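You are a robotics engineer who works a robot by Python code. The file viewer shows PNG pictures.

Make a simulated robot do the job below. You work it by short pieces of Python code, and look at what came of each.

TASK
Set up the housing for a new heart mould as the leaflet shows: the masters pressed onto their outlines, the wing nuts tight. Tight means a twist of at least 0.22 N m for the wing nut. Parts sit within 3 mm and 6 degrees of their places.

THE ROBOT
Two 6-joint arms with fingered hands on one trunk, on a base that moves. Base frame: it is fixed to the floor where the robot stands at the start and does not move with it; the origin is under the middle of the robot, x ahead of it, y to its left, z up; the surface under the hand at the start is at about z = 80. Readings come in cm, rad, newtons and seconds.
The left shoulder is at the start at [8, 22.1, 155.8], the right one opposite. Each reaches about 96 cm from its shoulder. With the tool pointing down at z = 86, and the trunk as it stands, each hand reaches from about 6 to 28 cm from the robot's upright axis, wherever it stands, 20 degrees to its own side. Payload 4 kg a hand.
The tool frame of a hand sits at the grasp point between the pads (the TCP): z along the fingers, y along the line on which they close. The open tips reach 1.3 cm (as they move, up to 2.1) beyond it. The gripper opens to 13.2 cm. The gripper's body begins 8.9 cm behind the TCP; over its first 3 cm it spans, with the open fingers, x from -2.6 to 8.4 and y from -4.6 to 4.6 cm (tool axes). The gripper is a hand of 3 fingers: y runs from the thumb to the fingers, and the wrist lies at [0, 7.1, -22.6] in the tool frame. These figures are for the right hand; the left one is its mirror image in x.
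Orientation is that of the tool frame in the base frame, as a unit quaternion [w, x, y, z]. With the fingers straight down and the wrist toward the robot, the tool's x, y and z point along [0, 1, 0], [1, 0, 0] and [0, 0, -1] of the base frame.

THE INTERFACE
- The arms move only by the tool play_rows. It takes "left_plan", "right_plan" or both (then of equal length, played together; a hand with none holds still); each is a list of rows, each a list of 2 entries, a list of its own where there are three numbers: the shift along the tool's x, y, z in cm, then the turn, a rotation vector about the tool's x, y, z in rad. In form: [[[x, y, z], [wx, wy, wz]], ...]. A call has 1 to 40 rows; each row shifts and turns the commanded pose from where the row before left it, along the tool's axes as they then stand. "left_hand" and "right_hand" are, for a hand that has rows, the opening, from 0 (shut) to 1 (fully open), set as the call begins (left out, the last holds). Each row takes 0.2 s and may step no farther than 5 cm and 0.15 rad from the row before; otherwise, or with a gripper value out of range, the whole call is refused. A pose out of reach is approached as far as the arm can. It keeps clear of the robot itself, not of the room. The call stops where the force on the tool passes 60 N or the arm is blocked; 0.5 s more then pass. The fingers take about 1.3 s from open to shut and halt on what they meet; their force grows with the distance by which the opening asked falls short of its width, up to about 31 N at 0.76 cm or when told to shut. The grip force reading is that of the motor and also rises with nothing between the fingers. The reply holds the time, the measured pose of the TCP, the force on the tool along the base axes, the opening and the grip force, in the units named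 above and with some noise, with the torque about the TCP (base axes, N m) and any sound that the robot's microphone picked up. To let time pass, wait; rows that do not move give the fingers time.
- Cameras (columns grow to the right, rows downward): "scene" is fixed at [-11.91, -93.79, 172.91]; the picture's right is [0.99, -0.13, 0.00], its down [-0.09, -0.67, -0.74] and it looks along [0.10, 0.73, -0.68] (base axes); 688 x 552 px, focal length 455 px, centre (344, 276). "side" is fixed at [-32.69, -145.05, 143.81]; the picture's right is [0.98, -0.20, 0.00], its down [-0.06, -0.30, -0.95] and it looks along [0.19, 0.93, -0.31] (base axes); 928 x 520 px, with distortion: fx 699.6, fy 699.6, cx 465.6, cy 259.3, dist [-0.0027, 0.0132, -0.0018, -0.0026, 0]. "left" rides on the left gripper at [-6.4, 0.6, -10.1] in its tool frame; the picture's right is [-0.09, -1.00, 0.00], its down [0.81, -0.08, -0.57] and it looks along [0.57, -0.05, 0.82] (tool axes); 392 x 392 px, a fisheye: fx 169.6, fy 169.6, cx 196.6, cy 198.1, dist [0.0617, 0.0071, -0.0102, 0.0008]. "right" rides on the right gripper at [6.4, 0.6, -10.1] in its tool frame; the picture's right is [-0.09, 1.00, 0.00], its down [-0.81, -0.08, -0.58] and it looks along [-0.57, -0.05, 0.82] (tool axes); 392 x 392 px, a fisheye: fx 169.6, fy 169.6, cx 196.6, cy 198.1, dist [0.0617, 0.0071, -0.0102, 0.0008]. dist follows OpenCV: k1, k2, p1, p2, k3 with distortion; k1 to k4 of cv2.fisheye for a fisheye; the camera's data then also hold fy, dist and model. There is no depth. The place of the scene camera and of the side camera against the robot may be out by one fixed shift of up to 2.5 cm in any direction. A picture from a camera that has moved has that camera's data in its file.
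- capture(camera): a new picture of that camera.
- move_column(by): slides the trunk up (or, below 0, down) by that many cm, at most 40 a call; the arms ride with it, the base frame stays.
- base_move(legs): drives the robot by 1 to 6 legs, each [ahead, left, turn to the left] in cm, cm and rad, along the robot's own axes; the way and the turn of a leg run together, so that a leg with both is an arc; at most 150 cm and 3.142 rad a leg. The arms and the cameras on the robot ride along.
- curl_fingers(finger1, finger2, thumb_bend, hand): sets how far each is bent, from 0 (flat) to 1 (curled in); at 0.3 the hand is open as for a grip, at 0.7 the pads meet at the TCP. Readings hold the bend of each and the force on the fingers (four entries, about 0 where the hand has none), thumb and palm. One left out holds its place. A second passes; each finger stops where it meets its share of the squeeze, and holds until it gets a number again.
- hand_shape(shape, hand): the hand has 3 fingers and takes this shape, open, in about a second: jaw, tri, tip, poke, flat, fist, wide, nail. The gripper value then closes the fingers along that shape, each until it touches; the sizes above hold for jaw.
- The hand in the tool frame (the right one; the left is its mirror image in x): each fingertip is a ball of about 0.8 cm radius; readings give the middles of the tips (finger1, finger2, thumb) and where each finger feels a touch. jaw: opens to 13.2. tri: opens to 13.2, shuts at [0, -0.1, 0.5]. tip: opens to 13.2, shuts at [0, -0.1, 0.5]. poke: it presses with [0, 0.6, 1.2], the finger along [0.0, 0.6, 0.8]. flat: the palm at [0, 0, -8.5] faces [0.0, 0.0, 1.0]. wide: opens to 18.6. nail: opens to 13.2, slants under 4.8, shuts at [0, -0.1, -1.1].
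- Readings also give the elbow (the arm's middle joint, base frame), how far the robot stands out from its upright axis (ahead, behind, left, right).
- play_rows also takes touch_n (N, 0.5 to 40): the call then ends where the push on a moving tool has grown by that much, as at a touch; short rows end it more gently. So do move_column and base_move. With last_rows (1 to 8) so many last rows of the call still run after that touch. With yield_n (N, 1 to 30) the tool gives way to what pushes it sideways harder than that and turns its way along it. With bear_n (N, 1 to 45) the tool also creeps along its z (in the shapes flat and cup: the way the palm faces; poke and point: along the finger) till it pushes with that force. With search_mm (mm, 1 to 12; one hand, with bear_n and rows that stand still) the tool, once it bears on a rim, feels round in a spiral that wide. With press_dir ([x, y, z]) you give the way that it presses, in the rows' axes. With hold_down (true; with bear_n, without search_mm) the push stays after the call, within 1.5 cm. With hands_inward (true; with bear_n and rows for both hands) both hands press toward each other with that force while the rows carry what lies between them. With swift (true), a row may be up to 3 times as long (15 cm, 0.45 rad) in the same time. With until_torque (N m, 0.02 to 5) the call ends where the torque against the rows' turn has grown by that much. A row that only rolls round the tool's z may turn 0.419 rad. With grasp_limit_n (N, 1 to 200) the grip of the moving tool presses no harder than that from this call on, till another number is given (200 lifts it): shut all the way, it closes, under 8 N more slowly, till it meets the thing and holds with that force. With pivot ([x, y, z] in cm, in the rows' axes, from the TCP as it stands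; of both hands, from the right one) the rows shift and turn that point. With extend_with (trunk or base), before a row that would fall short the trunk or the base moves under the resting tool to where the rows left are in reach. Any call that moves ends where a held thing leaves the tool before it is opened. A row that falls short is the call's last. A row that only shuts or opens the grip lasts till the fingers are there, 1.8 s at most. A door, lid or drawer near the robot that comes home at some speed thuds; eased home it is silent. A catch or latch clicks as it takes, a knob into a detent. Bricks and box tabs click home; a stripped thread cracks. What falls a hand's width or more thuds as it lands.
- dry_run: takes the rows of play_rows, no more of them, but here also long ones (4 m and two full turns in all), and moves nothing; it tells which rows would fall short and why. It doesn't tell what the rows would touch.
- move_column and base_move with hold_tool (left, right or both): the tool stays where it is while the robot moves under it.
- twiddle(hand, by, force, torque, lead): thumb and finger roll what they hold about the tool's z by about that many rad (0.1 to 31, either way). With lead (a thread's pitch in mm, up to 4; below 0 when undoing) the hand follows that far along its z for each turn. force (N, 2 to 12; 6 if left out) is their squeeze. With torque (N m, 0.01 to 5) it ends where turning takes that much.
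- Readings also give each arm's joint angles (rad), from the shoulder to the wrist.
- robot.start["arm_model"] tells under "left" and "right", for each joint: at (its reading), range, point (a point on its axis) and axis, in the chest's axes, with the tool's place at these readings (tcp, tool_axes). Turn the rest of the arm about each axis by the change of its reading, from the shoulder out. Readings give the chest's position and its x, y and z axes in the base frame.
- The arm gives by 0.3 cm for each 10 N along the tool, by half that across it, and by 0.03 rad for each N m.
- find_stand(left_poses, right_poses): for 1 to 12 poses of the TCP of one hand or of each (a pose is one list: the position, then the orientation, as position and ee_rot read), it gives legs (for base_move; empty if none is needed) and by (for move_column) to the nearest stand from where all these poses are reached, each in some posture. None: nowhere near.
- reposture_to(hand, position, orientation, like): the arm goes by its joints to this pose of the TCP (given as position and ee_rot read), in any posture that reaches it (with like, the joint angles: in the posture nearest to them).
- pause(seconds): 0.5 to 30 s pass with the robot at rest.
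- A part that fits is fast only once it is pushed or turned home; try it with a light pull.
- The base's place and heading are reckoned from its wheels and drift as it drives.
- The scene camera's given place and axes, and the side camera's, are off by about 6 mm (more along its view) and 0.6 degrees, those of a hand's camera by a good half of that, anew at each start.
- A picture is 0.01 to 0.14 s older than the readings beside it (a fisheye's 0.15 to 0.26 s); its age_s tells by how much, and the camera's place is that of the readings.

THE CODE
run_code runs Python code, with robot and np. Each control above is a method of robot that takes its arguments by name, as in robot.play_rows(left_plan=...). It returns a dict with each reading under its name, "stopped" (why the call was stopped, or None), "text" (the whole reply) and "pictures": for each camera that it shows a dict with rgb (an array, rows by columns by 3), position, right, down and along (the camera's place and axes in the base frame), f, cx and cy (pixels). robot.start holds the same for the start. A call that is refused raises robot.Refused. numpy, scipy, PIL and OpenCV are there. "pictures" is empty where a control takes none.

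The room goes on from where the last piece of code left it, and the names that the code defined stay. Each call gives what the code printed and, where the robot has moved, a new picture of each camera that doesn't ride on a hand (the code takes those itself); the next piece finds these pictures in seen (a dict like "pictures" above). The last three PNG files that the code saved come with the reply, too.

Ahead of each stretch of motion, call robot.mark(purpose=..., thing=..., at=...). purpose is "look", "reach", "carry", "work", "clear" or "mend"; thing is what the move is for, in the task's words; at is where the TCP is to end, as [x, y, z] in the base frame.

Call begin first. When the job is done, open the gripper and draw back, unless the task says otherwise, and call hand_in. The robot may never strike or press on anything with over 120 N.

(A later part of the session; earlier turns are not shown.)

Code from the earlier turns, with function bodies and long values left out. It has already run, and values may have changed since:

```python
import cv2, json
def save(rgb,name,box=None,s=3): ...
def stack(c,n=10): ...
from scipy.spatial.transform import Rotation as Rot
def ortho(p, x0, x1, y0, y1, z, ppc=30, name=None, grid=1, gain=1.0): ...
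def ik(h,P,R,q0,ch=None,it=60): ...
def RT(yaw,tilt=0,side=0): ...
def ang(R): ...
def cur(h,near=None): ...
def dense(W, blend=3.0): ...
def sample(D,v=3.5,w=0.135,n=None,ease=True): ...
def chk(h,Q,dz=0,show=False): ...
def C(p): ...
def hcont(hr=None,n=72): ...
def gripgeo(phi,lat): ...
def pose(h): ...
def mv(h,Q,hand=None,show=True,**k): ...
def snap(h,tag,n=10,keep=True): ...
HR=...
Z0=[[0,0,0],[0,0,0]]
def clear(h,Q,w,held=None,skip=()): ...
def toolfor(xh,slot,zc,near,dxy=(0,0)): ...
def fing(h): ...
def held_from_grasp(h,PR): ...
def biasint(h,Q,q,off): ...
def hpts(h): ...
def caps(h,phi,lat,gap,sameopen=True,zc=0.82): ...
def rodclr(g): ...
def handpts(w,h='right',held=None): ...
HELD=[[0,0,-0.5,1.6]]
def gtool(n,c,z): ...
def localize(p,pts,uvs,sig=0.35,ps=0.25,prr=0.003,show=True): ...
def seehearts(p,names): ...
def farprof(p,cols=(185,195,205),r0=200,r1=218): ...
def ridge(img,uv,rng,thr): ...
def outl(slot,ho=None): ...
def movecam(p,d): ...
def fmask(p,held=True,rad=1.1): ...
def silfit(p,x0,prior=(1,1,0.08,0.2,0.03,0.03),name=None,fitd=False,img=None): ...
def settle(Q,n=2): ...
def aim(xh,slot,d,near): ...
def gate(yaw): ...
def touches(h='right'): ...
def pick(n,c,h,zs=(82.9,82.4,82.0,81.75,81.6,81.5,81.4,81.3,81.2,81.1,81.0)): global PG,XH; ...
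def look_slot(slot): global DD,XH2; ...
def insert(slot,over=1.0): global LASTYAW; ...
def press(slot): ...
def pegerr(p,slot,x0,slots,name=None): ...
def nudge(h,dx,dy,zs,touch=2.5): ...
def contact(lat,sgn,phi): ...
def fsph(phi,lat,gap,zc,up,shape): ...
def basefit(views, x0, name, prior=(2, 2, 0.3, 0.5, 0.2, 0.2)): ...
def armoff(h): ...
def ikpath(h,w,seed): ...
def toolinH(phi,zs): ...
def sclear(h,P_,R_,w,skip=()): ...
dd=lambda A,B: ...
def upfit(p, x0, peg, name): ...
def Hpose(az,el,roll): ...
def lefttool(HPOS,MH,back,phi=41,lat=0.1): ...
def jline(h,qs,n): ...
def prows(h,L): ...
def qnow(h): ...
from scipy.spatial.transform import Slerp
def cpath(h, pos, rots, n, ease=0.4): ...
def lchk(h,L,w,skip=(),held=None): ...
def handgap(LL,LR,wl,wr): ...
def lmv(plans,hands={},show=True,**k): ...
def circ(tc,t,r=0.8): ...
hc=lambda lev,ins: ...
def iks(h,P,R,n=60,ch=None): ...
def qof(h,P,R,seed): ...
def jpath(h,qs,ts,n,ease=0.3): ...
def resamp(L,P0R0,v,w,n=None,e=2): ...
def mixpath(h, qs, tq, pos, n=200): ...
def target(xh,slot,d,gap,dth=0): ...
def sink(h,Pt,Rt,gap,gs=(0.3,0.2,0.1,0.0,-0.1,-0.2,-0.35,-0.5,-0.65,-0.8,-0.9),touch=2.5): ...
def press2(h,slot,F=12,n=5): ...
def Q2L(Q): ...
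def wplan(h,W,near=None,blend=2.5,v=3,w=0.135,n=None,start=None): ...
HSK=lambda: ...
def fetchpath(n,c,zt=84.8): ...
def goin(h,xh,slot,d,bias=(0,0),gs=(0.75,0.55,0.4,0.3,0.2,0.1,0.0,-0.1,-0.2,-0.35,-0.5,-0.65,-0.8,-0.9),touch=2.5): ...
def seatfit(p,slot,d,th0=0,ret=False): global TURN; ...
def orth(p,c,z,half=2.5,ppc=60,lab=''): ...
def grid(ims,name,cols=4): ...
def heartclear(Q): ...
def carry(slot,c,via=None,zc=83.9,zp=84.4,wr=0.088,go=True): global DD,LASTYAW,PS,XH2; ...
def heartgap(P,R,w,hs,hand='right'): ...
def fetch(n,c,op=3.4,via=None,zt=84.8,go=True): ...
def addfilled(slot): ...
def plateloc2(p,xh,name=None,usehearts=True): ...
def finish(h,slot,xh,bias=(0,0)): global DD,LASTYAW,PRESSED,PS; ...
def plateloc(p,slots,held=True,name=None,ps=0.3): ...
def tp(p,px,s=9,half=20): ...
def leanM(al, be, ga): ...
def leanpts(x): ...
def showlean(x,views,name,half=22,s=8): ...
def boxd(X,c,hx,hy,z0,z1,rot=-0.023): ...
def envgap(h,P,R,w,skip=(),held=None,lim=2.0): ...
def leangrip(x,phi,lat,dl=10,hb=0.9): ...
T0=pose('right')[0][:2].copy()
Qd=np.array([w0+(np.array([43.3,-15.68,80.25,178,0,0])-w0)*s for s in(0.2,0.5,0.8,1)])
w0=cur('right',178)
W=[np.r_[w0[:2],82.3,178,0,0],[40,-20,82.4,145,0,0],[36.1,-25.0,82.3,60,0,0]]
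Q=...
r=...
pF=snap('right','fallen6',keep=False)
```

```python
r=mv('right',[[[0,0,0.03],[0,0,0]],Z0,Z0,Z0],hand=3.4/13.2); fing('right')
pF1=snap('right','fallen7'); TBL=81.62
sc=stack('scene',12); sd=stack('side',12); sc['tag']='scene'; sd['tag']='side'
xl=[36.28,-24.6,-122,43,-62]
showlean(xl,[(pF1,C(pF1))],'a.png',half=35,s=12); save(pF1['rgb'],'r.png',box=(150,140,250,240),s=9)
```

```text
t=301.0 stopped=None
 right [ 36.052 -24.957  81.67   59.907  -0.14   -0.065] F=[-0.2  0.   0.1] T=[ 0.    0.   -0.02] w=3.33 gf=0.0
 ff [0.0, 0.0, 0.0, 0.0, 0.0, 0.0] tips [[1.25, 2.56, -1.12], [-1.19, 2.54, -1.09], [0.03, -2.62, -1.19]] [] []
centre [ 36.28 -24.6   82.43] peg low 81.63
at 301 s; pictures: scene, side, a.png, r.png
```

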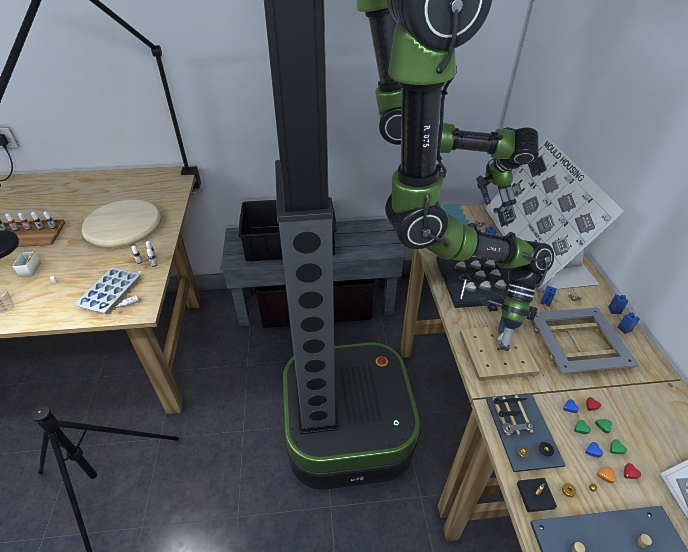

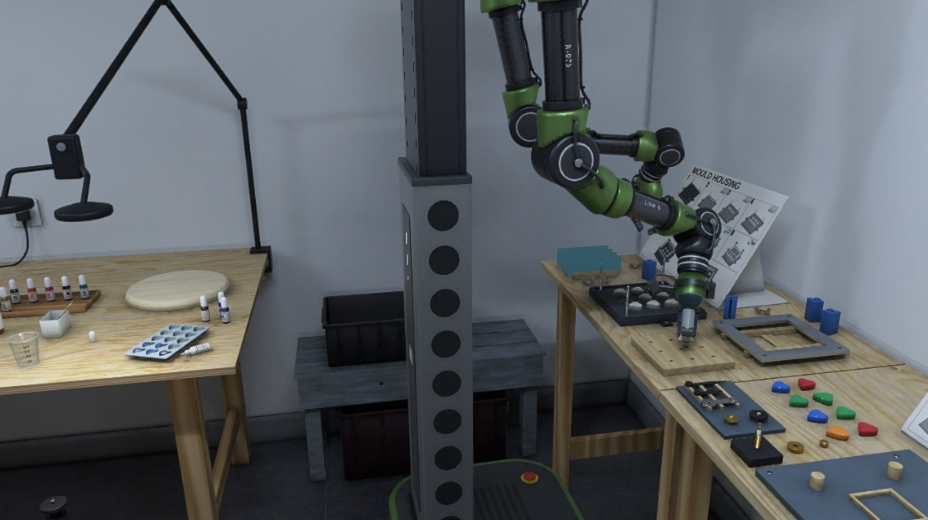

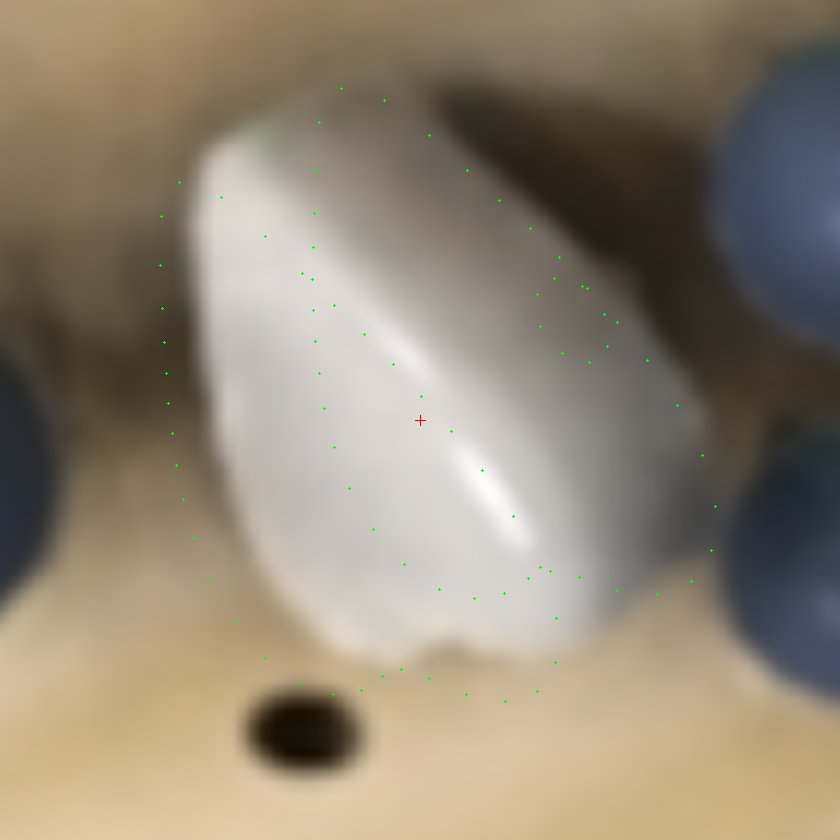

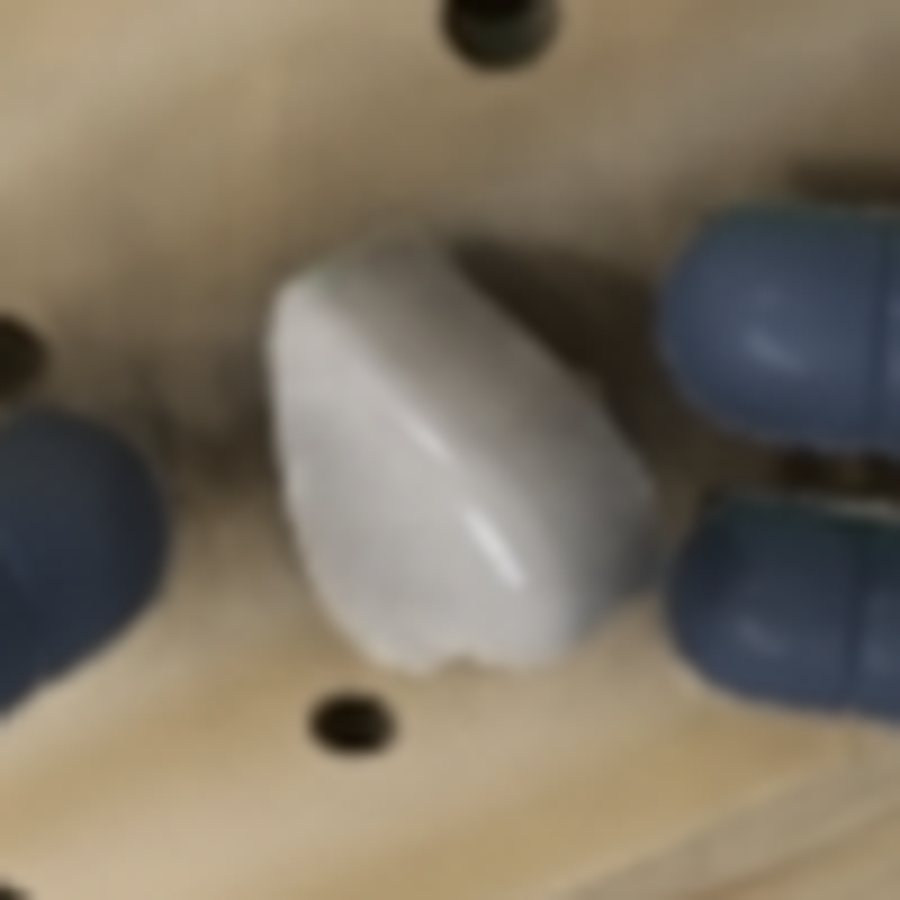

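```python
xl=[36.22,-24.45,-121,43,-62]
Pg,Rg=leangrip(xl,-44,0.2,dl=6,hb=0.85); print(Pg,ang(Rg),envgap('right',Pg,Rg,3.4))
Ph=Pg-Rg[:,2]*3.0; P0,R0=pose('right')
L=resamp(cpath('right',[(0.18,P0+[0,0,2.8]),(0.55,(P0+Ph)/2+[0,0,2.1]),(1,Ph)],[(0.15,R0),(1,Rg)],100,ease=0),pose('right'),1.0,0.12)
ok=lchk('right',L,3.4)
Lh,c_,M_=leanpts(xl); HPts=np.vstack(Lh[:3])
def gapheart(P,R,w):
    H=handpts(w); X=H[:,:3]@R.T+P; return (np.linalg.norm(X[:,None]-HPts[None],axis=2).min(1)-H[:,3]).min()
print([round(gapheart(P,R,3.4),1) for P,R in L],[min(envgap('right',P,R,3.4,lim=99).values()) for P,R in L])
```

```text
[ 36.237 -24.535  81.996] [136.101   9.549 -35.918] {'table': 0.0, 'tray': 0.0}
right n 16 bad [14, 15] margins [ 1.251  0.726  0.929  2.111  0.306 -0.245] end [ 0.616 -0.381  1.497  0.751 -0.561 -3.247] dq 0.44 step [0.976 0.117] {'lowz': 82.5}
[np.float64(0.4), np.float64(0.6), np.float64(1.2), np.float64(1.6), np.float64(1.7), np.float64(1.8), np.float64(1.9), np.float64(2.0), np.float64(2.0), np.float64(2.1), np.float64(2.1), np.float64(2.2), np.float64(2.2), np.float64(2.2), np.float64(2.2), np.float64(2.1)] [0.8, 1.7, 2.6, 3.1, 3.2, 3.3, 3.3, 3.3, 3.3, 3.2, 3.1, 3.0, 2.9, 2.7, 2.5, 2.4]
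at 301 s; pictures: none, as the robot has not moved
```

```python
off=armoff('right')
for dz in(0,-8,-16):
  for phi in(-38,-44,-52):
    for dl in(6,12,18):
        Pg,Rg=leangrip(xl,phi,0.2,dl=dl,hb=0.85); out=[]
        for back in(3,0):
            q,ok=ik('right',Pg-Rg[:,2]*back,Rg,[0.5,-0.35,1.45,0.5,-0.6,-2.9],off+[0,0,dz],it=200); out.append(q[3:])
        print(dz,phi,dl,ang(Rg).round(0),out)
```

```text
0 -38 6 [141.   6. -37.] [array([ 0.903, -0.587, -3.482]), array([ 0.963, -0.476, -3.497])]
0 -38 12 [140.   5. -31.] [array([ 0.643, -0.504, -3.228]), array([ 0.651, -0.399, -3.195])]
0 -38 18 [140.   4. -25.] [array([ 0.297, -0.468, -2.89 ]), array([ 0.242, -0.378, -2.798])]
0 -44 6 [136.  10. -36.] [array([ 0.751, -0.561, -3.247]), array([ 0.775, -0.45 , -3.222])]
0 -44 12 [135.   8. -30.] [array([ 0.458, -0.502, -2.96 ]), array([ 0.422, -0.403, -2.879])]
0 -44 18 [134.   7. -24.] [array([ 0.115, -0.498, -2.622]), array([ 0.033, -0.418, -2.501])]
0 -52 6 [129.  14. -35.] [array([ 0.536, -0.559, -2.922]), array([ 0.511, -0.455, -2.845])]
0 -52 12 [128.  12. -29.] [array([ 0.234, -0.536, -2.623]), array([ 0.162, -0.449, -2.504])]
0 -52 18 [127.  10. -23.] [array([-0.071, -0.568, -2.324]), array([-0.158, -0.499, -2.194])]
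-8 -38 6 [141.   6. -37.] [array([ 0.697, -0.743, -3.221]), array([ 0.688, -0.633, -3.175])]
-8 -38 12 [140.   5. -31.] [array([ 0.47 , -0.691, -3.02 ]), array([ 0.433, -0.594, -2.949])]
-8 -38 18 [140.   4. -25.] [array([ 0.211, -0.681, -2.787]), array([ 0.157, -0.599, -2.702])]
-8 -44 6 [136.  10. -36.] [array([ 0.57 , -0.737, -3.02 ]), array([ 0.54 , -0.632, -2.949])]
-8 -44 12 [135.   8. -30.] [array([ 0.334, -0.705, -2.809]), array([ 0.281, -0.616, -2.718])]
-8 -44 18 [134.   7. -24.] [array([ 0.083, -0.717, -2.583]), array([ 0.022, -0.642, -2.488])]
-8 -52 6 [129.  14. -35.] [array([ 0.405, -0.757, -2.757]), array([ 0.357, -0.663, -2.663])]
-8 -52 12 [128.  12. -29.] [array([ 0.173, -0.752, -2.548]), array([ 0.112, -0.673, -2.445])]
-8 -52 18 [127.  10. -23.] [array([-0.055, -0.788, -2.345]), array([-0.115, -0.722, -2.247])]
-16 -38 6 [141.   6. -37.] [array([ 0.578, -0.918, -3.045]), array([ 0.544, -0.81 , -2.984])]
-16 -38 12 [140.   5. -31.] [array([ 0.38 , -0.89 , -2.893]), array([ 0.334, -0.796, -2.821])]
-16 -38 18 [140.   4. -25.] [array([ 0.169, -0.896, -2.728]), array([ 0.121, -0.814, -2.655])]
-16 -44 6 [136.  10. -36.] [array([ 0.47 , -0.926, -2.872]), array([ 0.426, -0.824, -2.797])]
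-16 -44 12 [135.   8. -30.] [array([ 0.271, -0.914, -2.718]), array([ 0.219, -0.826, -2.636])]
-16 -44 18 [134.   7. -24.] [array([ 0.067, -0.937, -2.56 ]), array([ 0.017, -0.861, -2.481])]
-16 -52 6 [129.  14. -35.] [array([ 0.336, -0.961, -2.651]), array([ 0.284, -0.869, -2.563])]
-16 -52 12 [128.  12. -29.] [array([ 0.143, -0.969, -2.501]), array([ 0.089, -0.891, -2.413])]
-16 -52 18 [127.  10. -23.] [array([-0.046, -1.01 , -2.359]), array([-0.094, -0.941, -2.277])]
at 301 s; pictures: none, as the robot has not moved
```

```python
Pg,Rg=leangrip(xl,-48,0.2,dl=10,hb=0.85); print(Pg,ang(Rg),envgap('right',Pg,Rg,3.4))
Ph=Pg-Rg[:,2]*2.8; P0,R0=pose('right')
L=resamp(cpath('right',[(0.18,P0+[0,0,2.8]),(0.55,(P0+Ph)/2+[0,0,2.0]),(1,Ph)],[(0.15,R0),(1,Rg)],100,ease=0),pose('right'),1.0,0.11)
ok=lchk('right',L,3.4); print([round(gapheart(P,R,3.4),1) for P,R in L])
if ok:
    robot.mark(purpose='mend',thing='dropped heart master',at=Pg.tolist())
    r=lmv({'right':L+L[-1:]*2}); print(qnow('right'))
    pF2=snap('right','fallen8'); showlean(xl,[(pF1,C(pF1)),(pF2,C(pF2))],'a.png',half=35,s=10); save(pF2['rgb'],'r.png',box=(110,110,290,270),s=5)
```

```text
[ 36.203 -24.599  81.944] [132.025  10.736 -31.393] {'table': -0.0, 'tray': -0.0}
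right n 16 bad [] margins [1.357 0.738 0.937 2.264 0.305 0.115] end [ 0.51  -0.392  1.536  0.446 -0.515 -2.887] dq 0.34 step [0.995 0.109] {'lowz': 82.5}
[np.float64(0.4), np.float64(0.6), np.float64(1.3), np.float64(1.6), np.float64(1.7), np.float64(1.8), np.float64(1.8), np.float64(1.8), np.float64(1.9), np.float64(1.9), np.float64(2.0), np.float64(2.0), np.float64(2.0), np.float64(2.0), np.float64(1.9), np.float64(1.9)]
t=304.9 stopped=None
 right [ 35.474 -25.883  84.317 132.087  10.664 -31.506] F=[ 0.4 -0.2 -0.1] T=[-0.03 -0.01  0.04] w=3.33 gf=0.0
[ 0.505 -0.391  1.534  0.446 -0.51  -2.882]
centre [ 36.22 -24.45  82.43] peg low 81.63
at 305 s; pictures: scene, side, a.png, r.png
```

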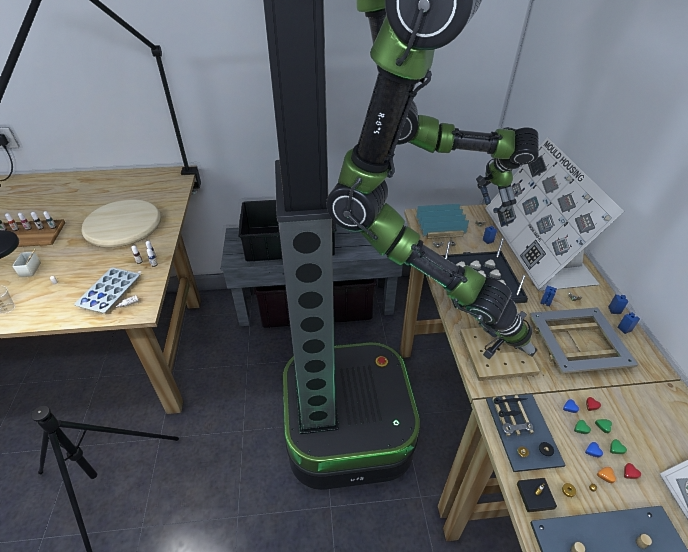

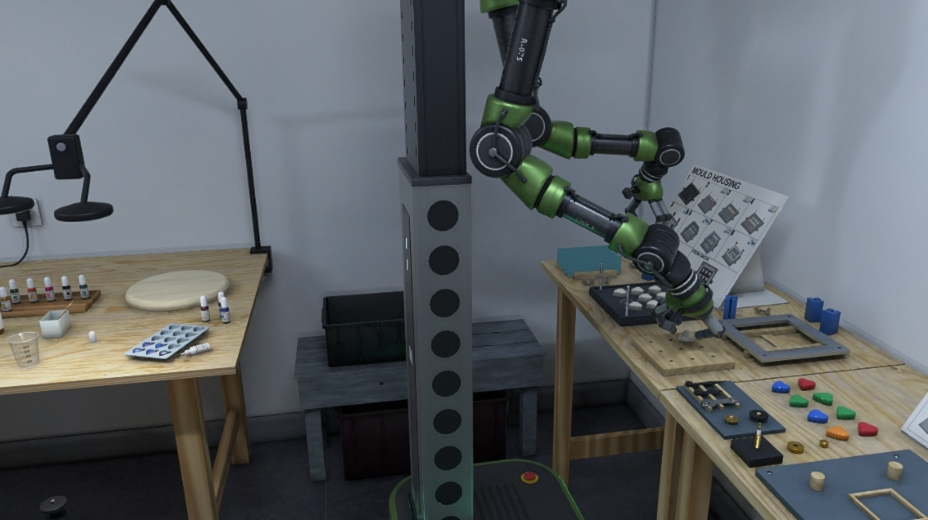

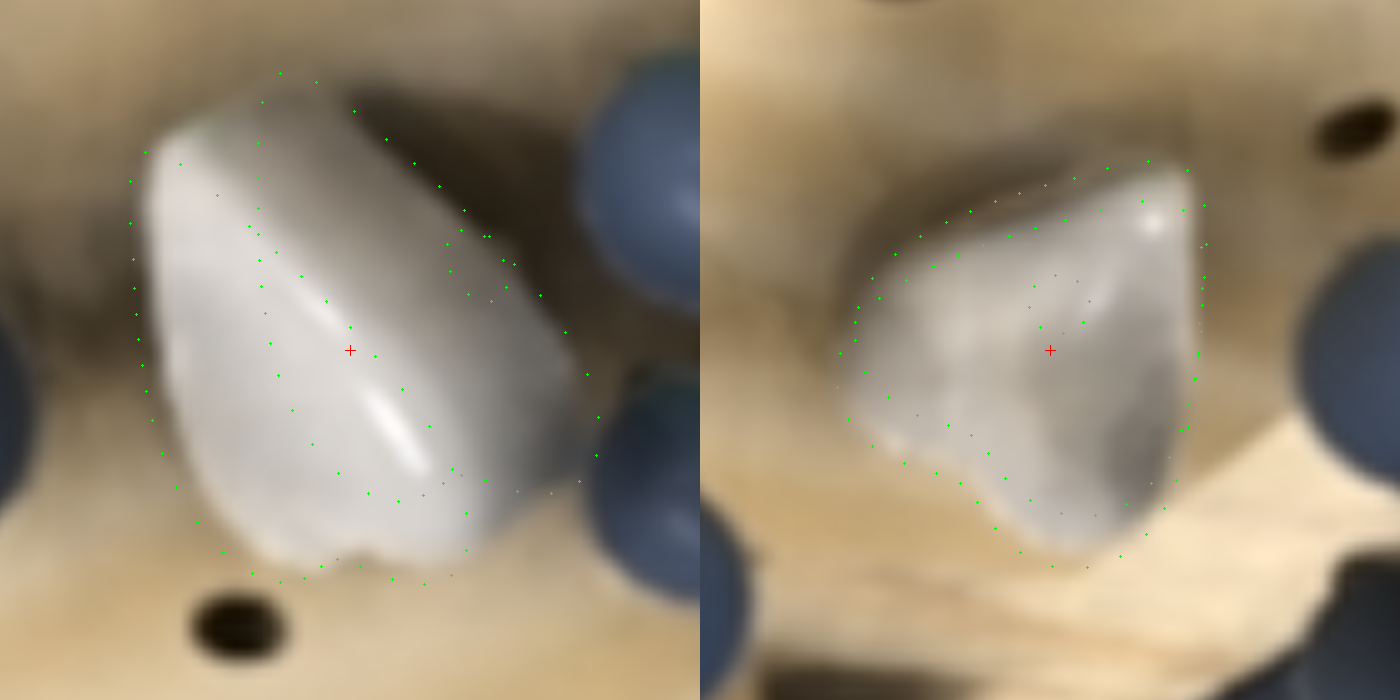

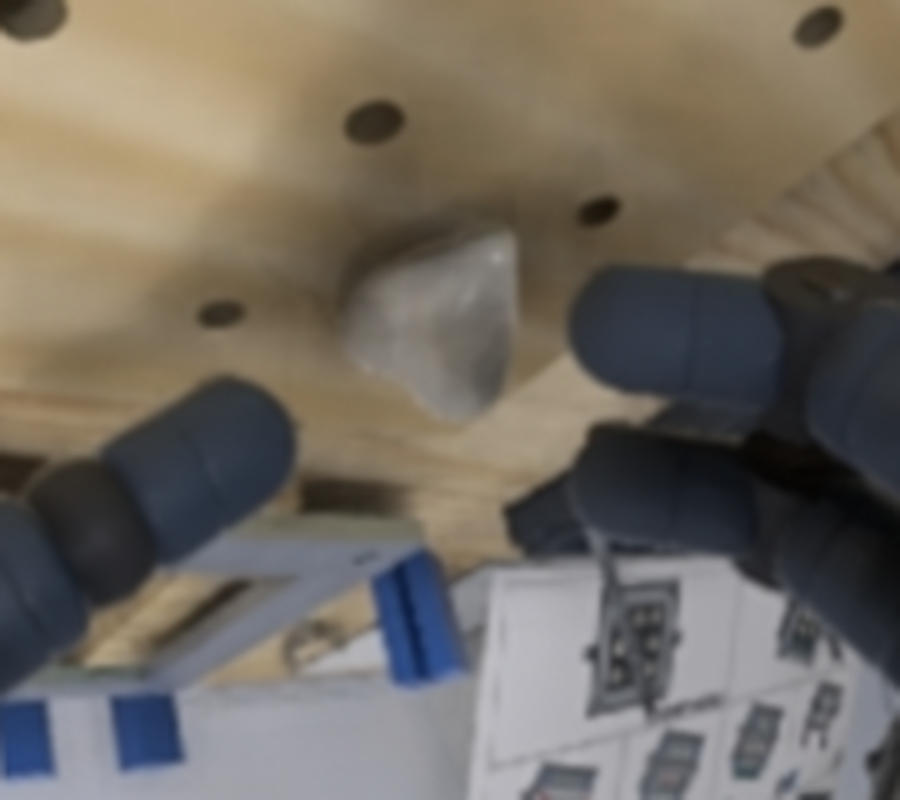

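```python
Lh,c_,M_=leanpts(xl)
def contacts(P,R):
    out=[]; K=hcont(HR-0.02).astype(np.float32)
    for x_,sg,z_ in[(1.2,1,-1.1),(-1.2,1,-1.1),(0,-1,-1.2)]:
        for y_ in np.arange(2.6,1.0,-0.02):
            X=P+R@[x_,sg*y_,z_]; u=M_.T@(X-c_); dh=max(0,-cv2.pointPolygonTest(K,(float(u[0]),float(u[1])),True)); dv=max(0,u[2]-1.17,-u[2])
            if np.hypot(dh,dv)<0.8: break
        out.append('y%.2f h%.2f z%.2f/%.2f'%(y_,u[2],X[2]-TBL,(P+R@[x_,sg*2.55,z_])[2]-TBL))
    return out
for phi in(-44,-48):
  for dl in(6,10,14):
    for hb in(0.7,0.9):
        Pg,Rg=leangrip(xl,phi,0.2,dl=dl,hb=hb); print(phi,dl,hb,contacts(Pg,Rg))
```

```text
-44 6 0.7 ['y2.06 h0.73 z0.79/0.87', 'y1.80 h0.50 z2.14/2.26', 'y2.20 h0.83 z0.86/0.80']
-44 6 0.9 ['y2.06 h0.93 z0.94/1.02', 'y1.80 h0.70 z2.28/2.41', 'y2.20 h1.03 z1.01/0.95']
-44 10 0.7 ['y2.06 h0.77 z0.82/0.90', 'y1.80 h0.38 z2.04/2.15', 'y2.20 h0.87 z0.90/0.84']
-44 10 0.9 ['y2.06 h0.97 z0.97/1.04', 'y1.80 h0.58 z2.19/2.30', 'y2.20 h1.07 z1.04/0.99']
-44 14 0.7 ['y2.06 h0.81 z0.86/0.92', 'y1.82 h0.27 z1.95/2.04', 'y2.22 h0.92 z0.93/0.89']
-44 14 0.9 ['y2.06 h1.01 z1.01/1.07', 'y1.82 h0.47 z2.09/2.19', 'y2.22 h1.12 z1.08/1.04']
-48 6 0.7 ['y2.04 h0.72 z0.88/0.98', 'y1.84 h0.49 z2.19/2.34', 'y2.18 h0.85 z0.77/0.69']
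-48 6 0.9 ['y2.04 h0.92 z1.03/1.13', 'y1.84 h0.69 z2.34/2.49', 'y2.18 h1.05 z0.92/0.84']
-48 10 0.7 ['y2.04 h0.75 z0.90/1.00', 'y1.86 h0.36 z2.10/2.23', 'y2.18 h0.90 z0.81/0.75']
-48 10 0.9 ['y2.04 h0.95 z1.05/1.14', 'y1.86 h0.56 z2.24/2.37', 'y2.18 h1.10 z0.96/0.89']
-48 14 0.7 ['y2.04 h0.77 z0.93/1.01', 'y1.88 h0.24 z1.99/2.10', 'y2.20 h0.95 z0.86/0.80']
-48 14 0.9 ['y2.04 h0.97 z1.07/1.16', 'y1.88 h0.44 z2.14/2.25', 'y2.20 h1.15 z1.00/0.95']
at 305 s; pictures: none, as the robot has not moved
```

```python
for phi,dl in[(-48,10),(-46,11),(-44,12),(-42,8)]:
  for lat in(0.2,0.0,-0.15):
    Pg,Rg=leangrip(xl,phi,lat,dl=dl,hb=0.8); print(phi,dl,lat,gripgeo(phi,lat)[:,1].round(0),contacts(Pg,Rg),ik('right',Pg,Rg,qnow('right'),armoff('right'))[0][5].round(2))
```

```text
-48 10 0.2 [  6.  19. -18.] ['y2.04 h0.85 z0.98/1.07', 'y1.86 h0.46 z2.17/2.30', 'y2.18 h1.00 z0.89/0.82'] -2.79
-48 10 0.0 [ -2.  11. -22.] ['y2.08 h0.84 z1.12/1.20', 'y1.76 h0.47 z2.29/2.43', 'y2.22 h1.00 z1.01/0.95'] -2.77
-48 10 -0.15 [ -7.   5. -25.] ['y2.08 h0.84 z1.22/1.30', 'y1.68 h0.47 z2.37/2.53', 'y2.22 h1.00 z1.11/1.05'] -2.76
-46 11 0.2 [  4.  21. -18.] ['y2.04 h0.87 z0.94/1.03', 'y1.84 h0.44 z2.12/2.24', 'y2.20 h1.00 z0.94/0.88'] -2.83
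-46 11 0.0 [ -4.  12. -22.] ['y2.08 h0.87 z1.08/1.16', 'y1.74 h0.45 z2.24/2.37', 'y2.22 h1.00 z1.07/1.02'] -2.81
-46 11 -0.15 [ -9.   6. -26.] ['y2.10 h0.86 z1.19/1.26', 'y1.64 h0.46 z2.32/2.47', 'y2.24 h1.00 z1.17/1.12'] -2.8
-44 12 0.2 [  4.  24. -20.] ['y2.06 h0.89 z0.91/0.98', 'y1.82 h0.43 z2.07/2.17', 'y2.20 h0.99 z0.99/0.94'] -2.87
-44 12 0.0 [ -4.  13. -23.] ['y2.10 h0.89 z1.06/1.12', 'y1.70 h0.43 z2.19/2.31', 'y2.24 h1.00 z1.12/1.08'] -2.85
-44 12 -0.15 [-11.   7. -27.] ['y2.10 h0.89 z1.16/1.22', 'y1.62 h0.44 z2.28/2.41', 'y2.24 h1.00 z1.22/1.18'] -2.83
-42 8 0.2 [  2.  25. -21.] ['y2.06 h0.86 z0.84/0.91', 'y1.78 h0.55 z2.14/2.24', 'y2.20 h0.94 z1.00/0.95'] -3.21
-42 8 0.0 [ -6.  14. -23.] ['y2.10 h0.86 z0.98/1.05', 'y1.66 h0.55 z2.26/2.38', 'y2.24 h0.94 z1.13/1.09'] -3.19
-42 8 -0.15 [-11.   8. -27.] ['y2.10 h0.86 z1.09/1.15', 'y1.56 h0.56 z2.35/2.48', 'y2.24 h0.94 z1.23/1.19'] -3.18
at 305 s; pictures: none, as the robot has not moved
```

```python
Pg,Rg=leangrip(xl,-46,0.05,dl=11,hb=0.76); P0,R0=pose('right'); S=Slerp([0,1],Rot.from_matrix([R0,Rg])); L=[]
for i,b in enumerate((2.4,1.9,1.4,1.0,0.7,0.45,0.25,0.1,0.0)):
    u=min(1,(i+1)/2); Pb=Pg-Rg[:,2]*b; L.append((Pb+(1-u)*(P0-(Pg-Rg[:,2]*2.8)),S(u).as_matrix()))
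ok=lchk('right',L,3.4); print([round(gapheart(P,R,3.35),1) for P,R in L])
robot.mark(purpose='mend',thing='dropped heart master',at=Pg.tolist())
r=lmv({'right':L+L[-1:]},touch_n=2.0); fing('right'); print('short by',(Pg-pose('right')[0])@Rg)
pF3=snap('right','fallen9',keep=False); showlean(xl,[(pF3,C(pF3))],'a.png',half=45,s=10); print(contacts(*pose('right')))
```

```text
right n 9 bad [] margins [1.383 0.765 1.044 2.426 1.516 0.123] end [ 0.408 -0.355  1.432  0.396 -0.408 -2.813] dq 0.02 step [0.532 0.019] {'lowz': 81.7}
[np.float64(1.6), np.float64(1.1), np.float64(0.7), np.float64(0.5), np.float64(0.4), np.float64(0.3), np.float64(0.3), np.float64(0.3), np.float64(0.4)]
t=307.3 stopped=stopped in row 9 (right hand): the force on the tool changed by as much as was asked; the commanded pose now lies on the row's line, as far along as the tool got
 right [ 36.363 -24.611  82.248 133.418   9.299 -30.81 ] F=[-1.3  0.3  0.2] T=[-0.01 -0.03  0.03] w=3.35 gf=0.1
 ff [0.0, 0.0, 0.1, 0.1, 0.0, 0.1] tips [[1.25, 2.56, -1.12], [-1.19, 2.54, -1.09], [0.03, -2.62, -1.19]] [] []
short by [0.106 0.092 0.279]
centre [ 36.22 -24.45  82.43] peg low 81.63
['y2.18 h1.07 z1.31/1.37', 'y1.78 h0.66 z2.45/2.58', 'y2.14 h1.22 z1.30/1.23']
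at 307 s; pictures: scene, side, a.png
```

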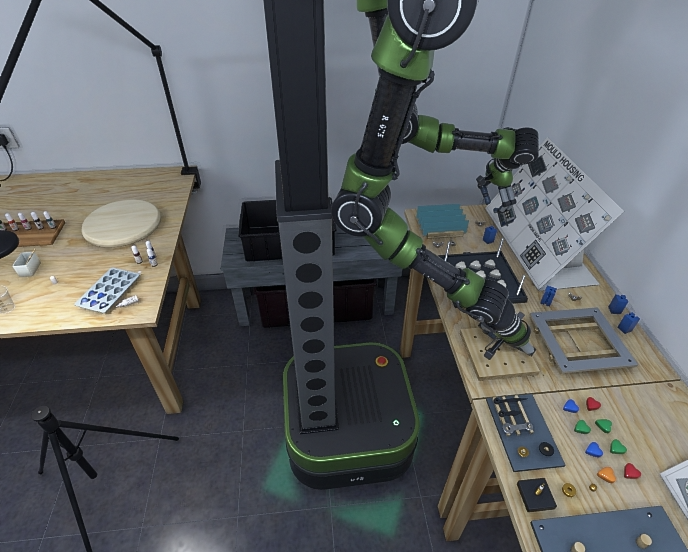

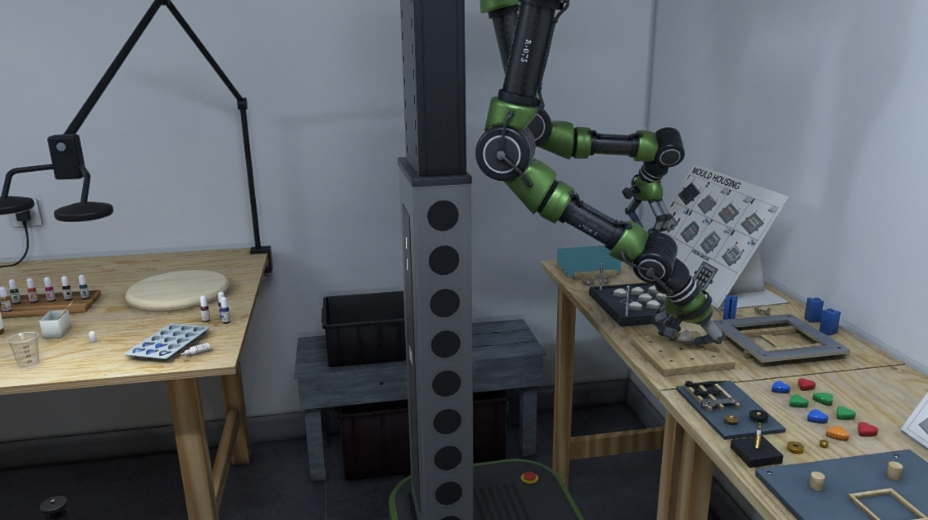

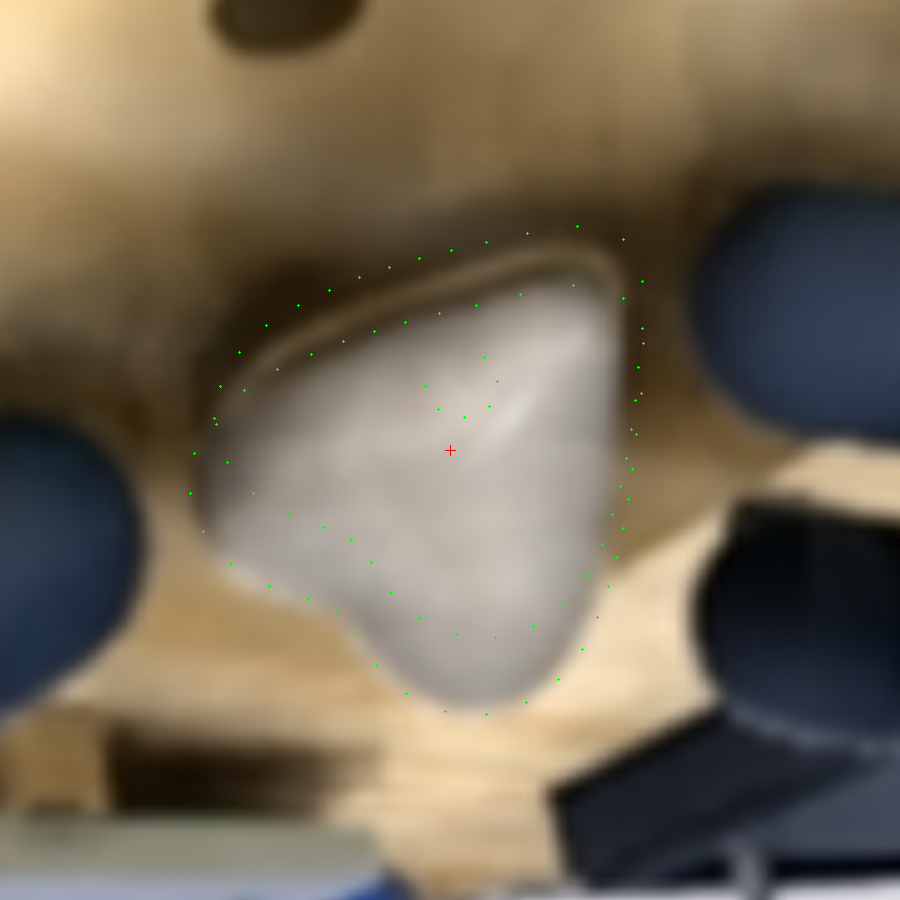

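```python
P_,R_=pose('right')
r=lmv({'right':[Z0]*3},bear_n=2.0,press_dir=(R_.T@[0,0,-1]).tolist()); fing('right'); print('short by',(Pg-pose('right')[0])@Rg); print(contacts(*pose('right')))
```

```text
t=308.0 stopped=None
 right [ 36.36  -24.613  82.219 133.455   9.181 -30.844] F=[0.  0.1 1. ] T=[-0.03 -0.05  0.03] w=3.37 gf=0.1
 ff [0.0, 0.0, 0.0, 0.0, 1.2, 0.1] tips [[1.25, 2.56, -1.12], [-1.19, 2.54, -1.09], [0.03, -2.62, -1.19]] ['right_touch: [-, -, [0.52, -2.48, -0.08]]'] []
short by [0.089 0.095 0.256]
['y2.18 h1.05 z1.27/1.33', 'y1.78 h0.64 z2.42/2.55', 'y2.14 h1.21 z1.27/1.21']
at 308 s; pictures: scene, side
```

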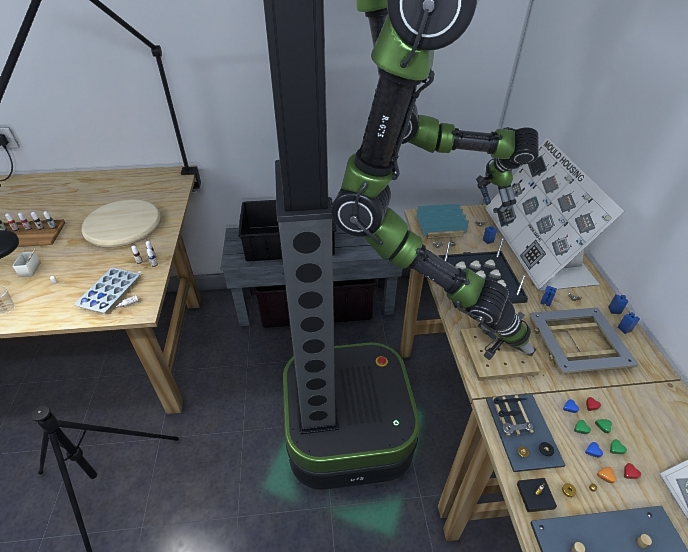

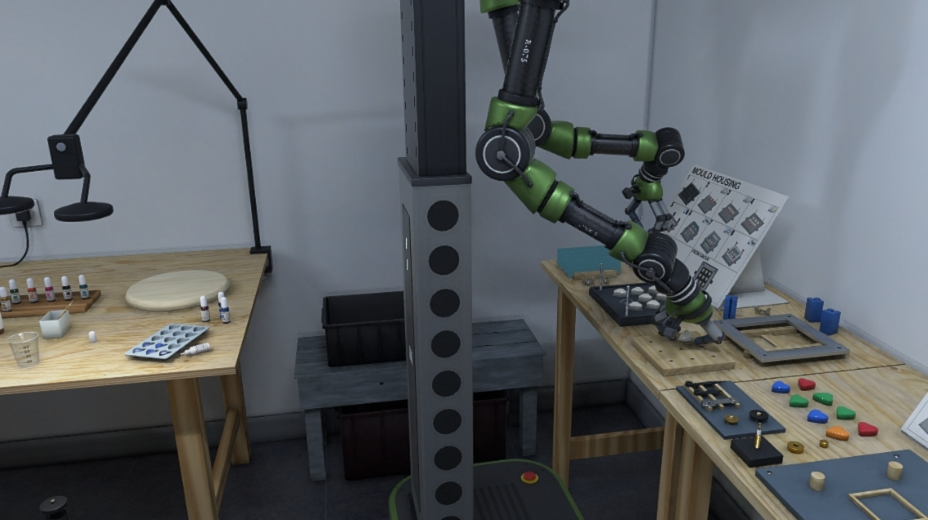

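```python
P_,R_=pose('right'); u=np.array([np.cos(np.radians(59)),np.sin(np.radians(59)),0])*0.2
r=lmv({'right':[[(R_.T@u*0.6).tolist(),[0,0,0]],[(R_.T@u*0.4).tolist(),[0,0,0]],Z0]}); print(contacts(*pose('right')))
r=lmv({'right':[Z0]*5},{'right':0},grasp_limit_n=6,bear_n=2.5,press_dir=(R_.T@[0,0,-1]).tolist()); fing('right')
pF3=snap('right','fallen10',keep=False); showlean(xl,[(pF3,C(pF3))],'a.png',half=45,s=10)
```

```text
t=308.8 stopped=None
 right [ 36.373 -24.539  82.219 133.448   9.164 -30.827] F=[ 0.1 -0.7  1.5] T=[-0.02 -0.04 -0.05] w=3.36 gf=0.0
['y2.14 h1.00 z1.27/1.33', 'y1.72 h0.60 z2.41/2.54', 'y2.18 h1.16 z1.27/1.21']
t=310.8 stopped=None
 right [ 36.359 -24.426  82.067 133.448   9.241 -30.803] F=[0.9 0.9 3. ] T=[-0.04  0.04  0.04] w=2.21 gf=5.7
 ff [3.3, 2.5, 0.0, 0.0, 6.0, 0.1] tips [[1.23, 2.01, -1.08], [-1.18, 1.73, -1.09], [-0.04, -1.97, -1.28]] ['right_touch: [[1.0, 1.44, -1.06], [-0.88, 1.21, -1.01], [-0.05, -1.44, -0.79]]'] []
centre [ 36.22 -24.45  82.43] peg low 81.63
at 311 s; pictures: scene, side, a.png
```

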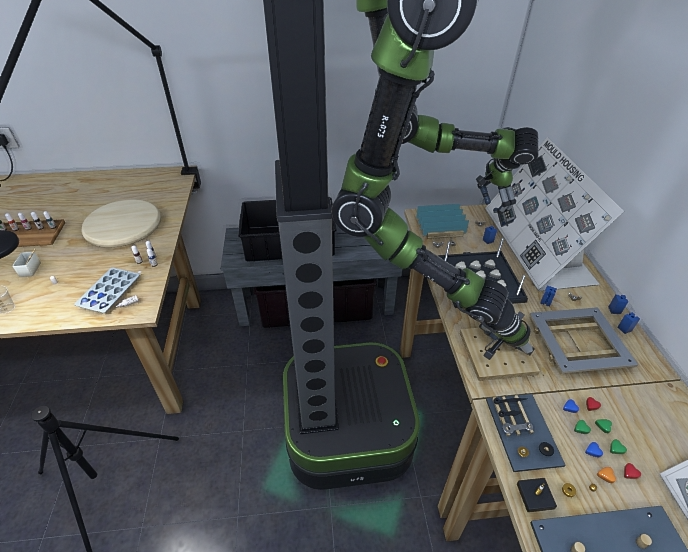

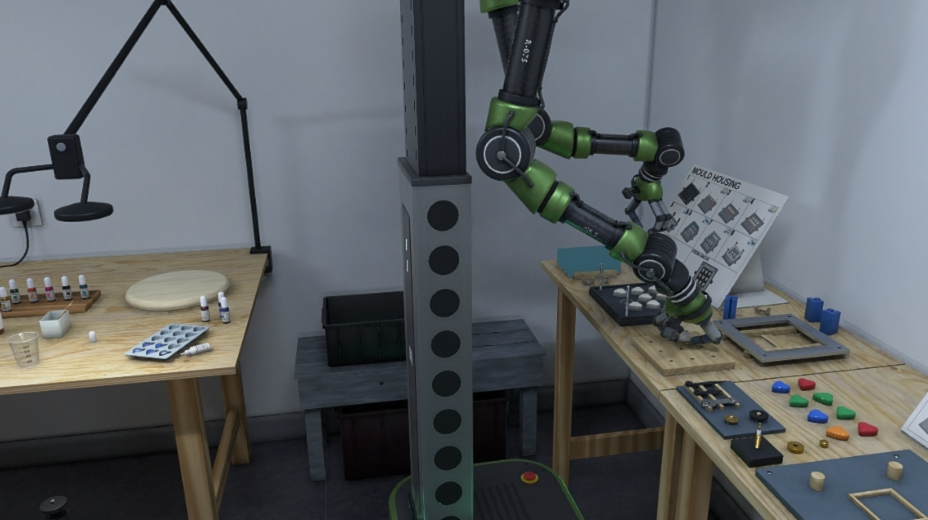

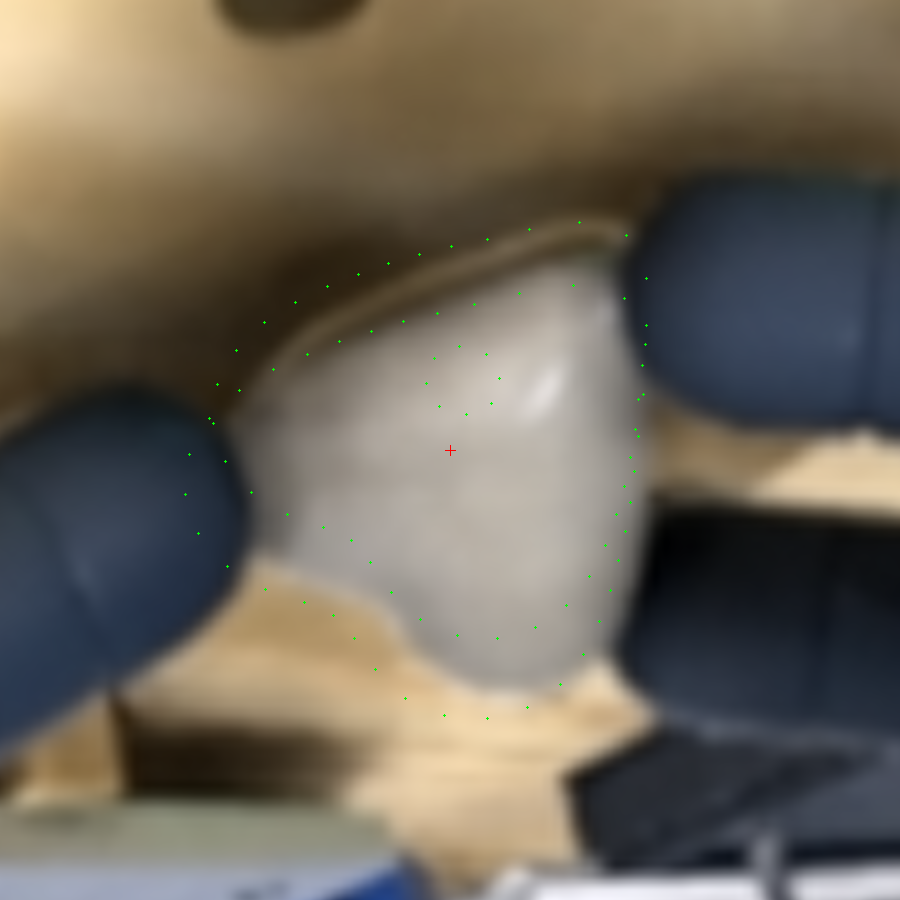

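```python
TBL=80.18; XH=np.array([0.15,0.22,-1.3,np.radians(48),0.0,np.radians(-8)])
w0=cur('right',133); w1=toolfor(np.r_[XH[:4],0,0],'NM',84.7,133); w1[4:]=0; w2=w1.copy(); w2[2]=84.5
W=[w0+[0,0,1.6,0,0,0],[37,-21,84.4,120,3,-10],[37.6,-15,84.5,104,0,0],[37,-8,84.5,108,0,0],[35.2,-3,84.5,122,0,0],w2,w1]
Q=sample(dense([w0+[0,0,1.2,0,0,0]]+W,blend=0.8),v=1.3,w=0.075); Q=settle(np.vstack([w0+[0,0,0.3,0,0,0],w0+[0,0,0.7,0,0,0],w0+[0,0,1.2,0,0,0],Q]))
ck=chk('right',Q); print(ck,clear('right',Q,2.2,HELD,skip=HSK()),heartclear(Q))
robot.mark(purpose='carry',thing='heart master',at=[w1[0],w1[1],81.4])
r=mv('right',Q[:8]); fing('right')
if all(t is not None for t in touches()) and 'bad=[]' in ck:
    r=mv('right',Q[8:]); fing('right'); LASTYAW=w1[3]; PS=snap('right','slotNM')
    XH2=silfit(PS,XH,prior=(1,1,0.05,0.2,0.08,0.1),name='b.png'); d1=plateloc2(PS,XH2,usehearts=False); DD=plateloc2(PS,XH2,name='a.png')
```

```text
n=29 bad=[] margins=[0.98  0.757 0.977 2.155 0.449 0.22 ] end=[-0.887 -0.009  1.254 -0.69  -1.434 -1.229] {'rodNL': 1.7, 'rodNR': 3.2, 'lowz': 80.9} 0.84
t=312.8 stopped=None
 right [ 36.81  -22.02   84.136 123.663   4.785 -15.405] F=[-0.4  0.7  0.3] T=[ 0.02  0.05 -0.05] w=2.20 gf=6.0
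 ff [2.8, 2.1, 0.0, 0.1, 4.2, 0.0] tips [[1.23, 2.01, -1.08], [-1.18, 1.73, -1.09], [-0.04, -1.97, -1.28]] ['right_touch: [[0.96, 1.4, -1.03], [-0.83, 1.22, -1.03], [0.07, -1.35, -0.92]]'] []
t=317.4 stopped=None
 right [ 34.32   -0.568  83.428 130.744   0.042   0.05 ] F=[-0.6 -1.3 -0.5] T=[-0.02  0.    0.  ] w=2.15 gf=6.1
 ff [2.6, 2.0, 0.1, 0.0, 3.9, 0.0] tips [[1.23, 2.01, -1.08], [-1.18, 1.73, -1.09], [-0.04, -1.97, -1.28]] ['right_touch: [[0.99, 1.37, -1.0], [-0.9, 1.11, -1.03], [-0.07, -1.44, -0.87]]'] []
in hand [ 0.101  0.261 -1.302] [48.568 -0.894 -8.637] d 0.04 peg tip [-0.187  0.291  0.596] [17, 0] 0.18
hand offset [-0.012  0.063 -0.013] [ 0.002  0.    -0.   ] [37] med 0.1
hand offset [ 0.014  0.08  -0.095] [-0.006  0.045  0.016] [37, 36, 43, 47, 24, 26, 31] med 0.13
at 317 s; pictures: scene, side, b.png, a.png
```

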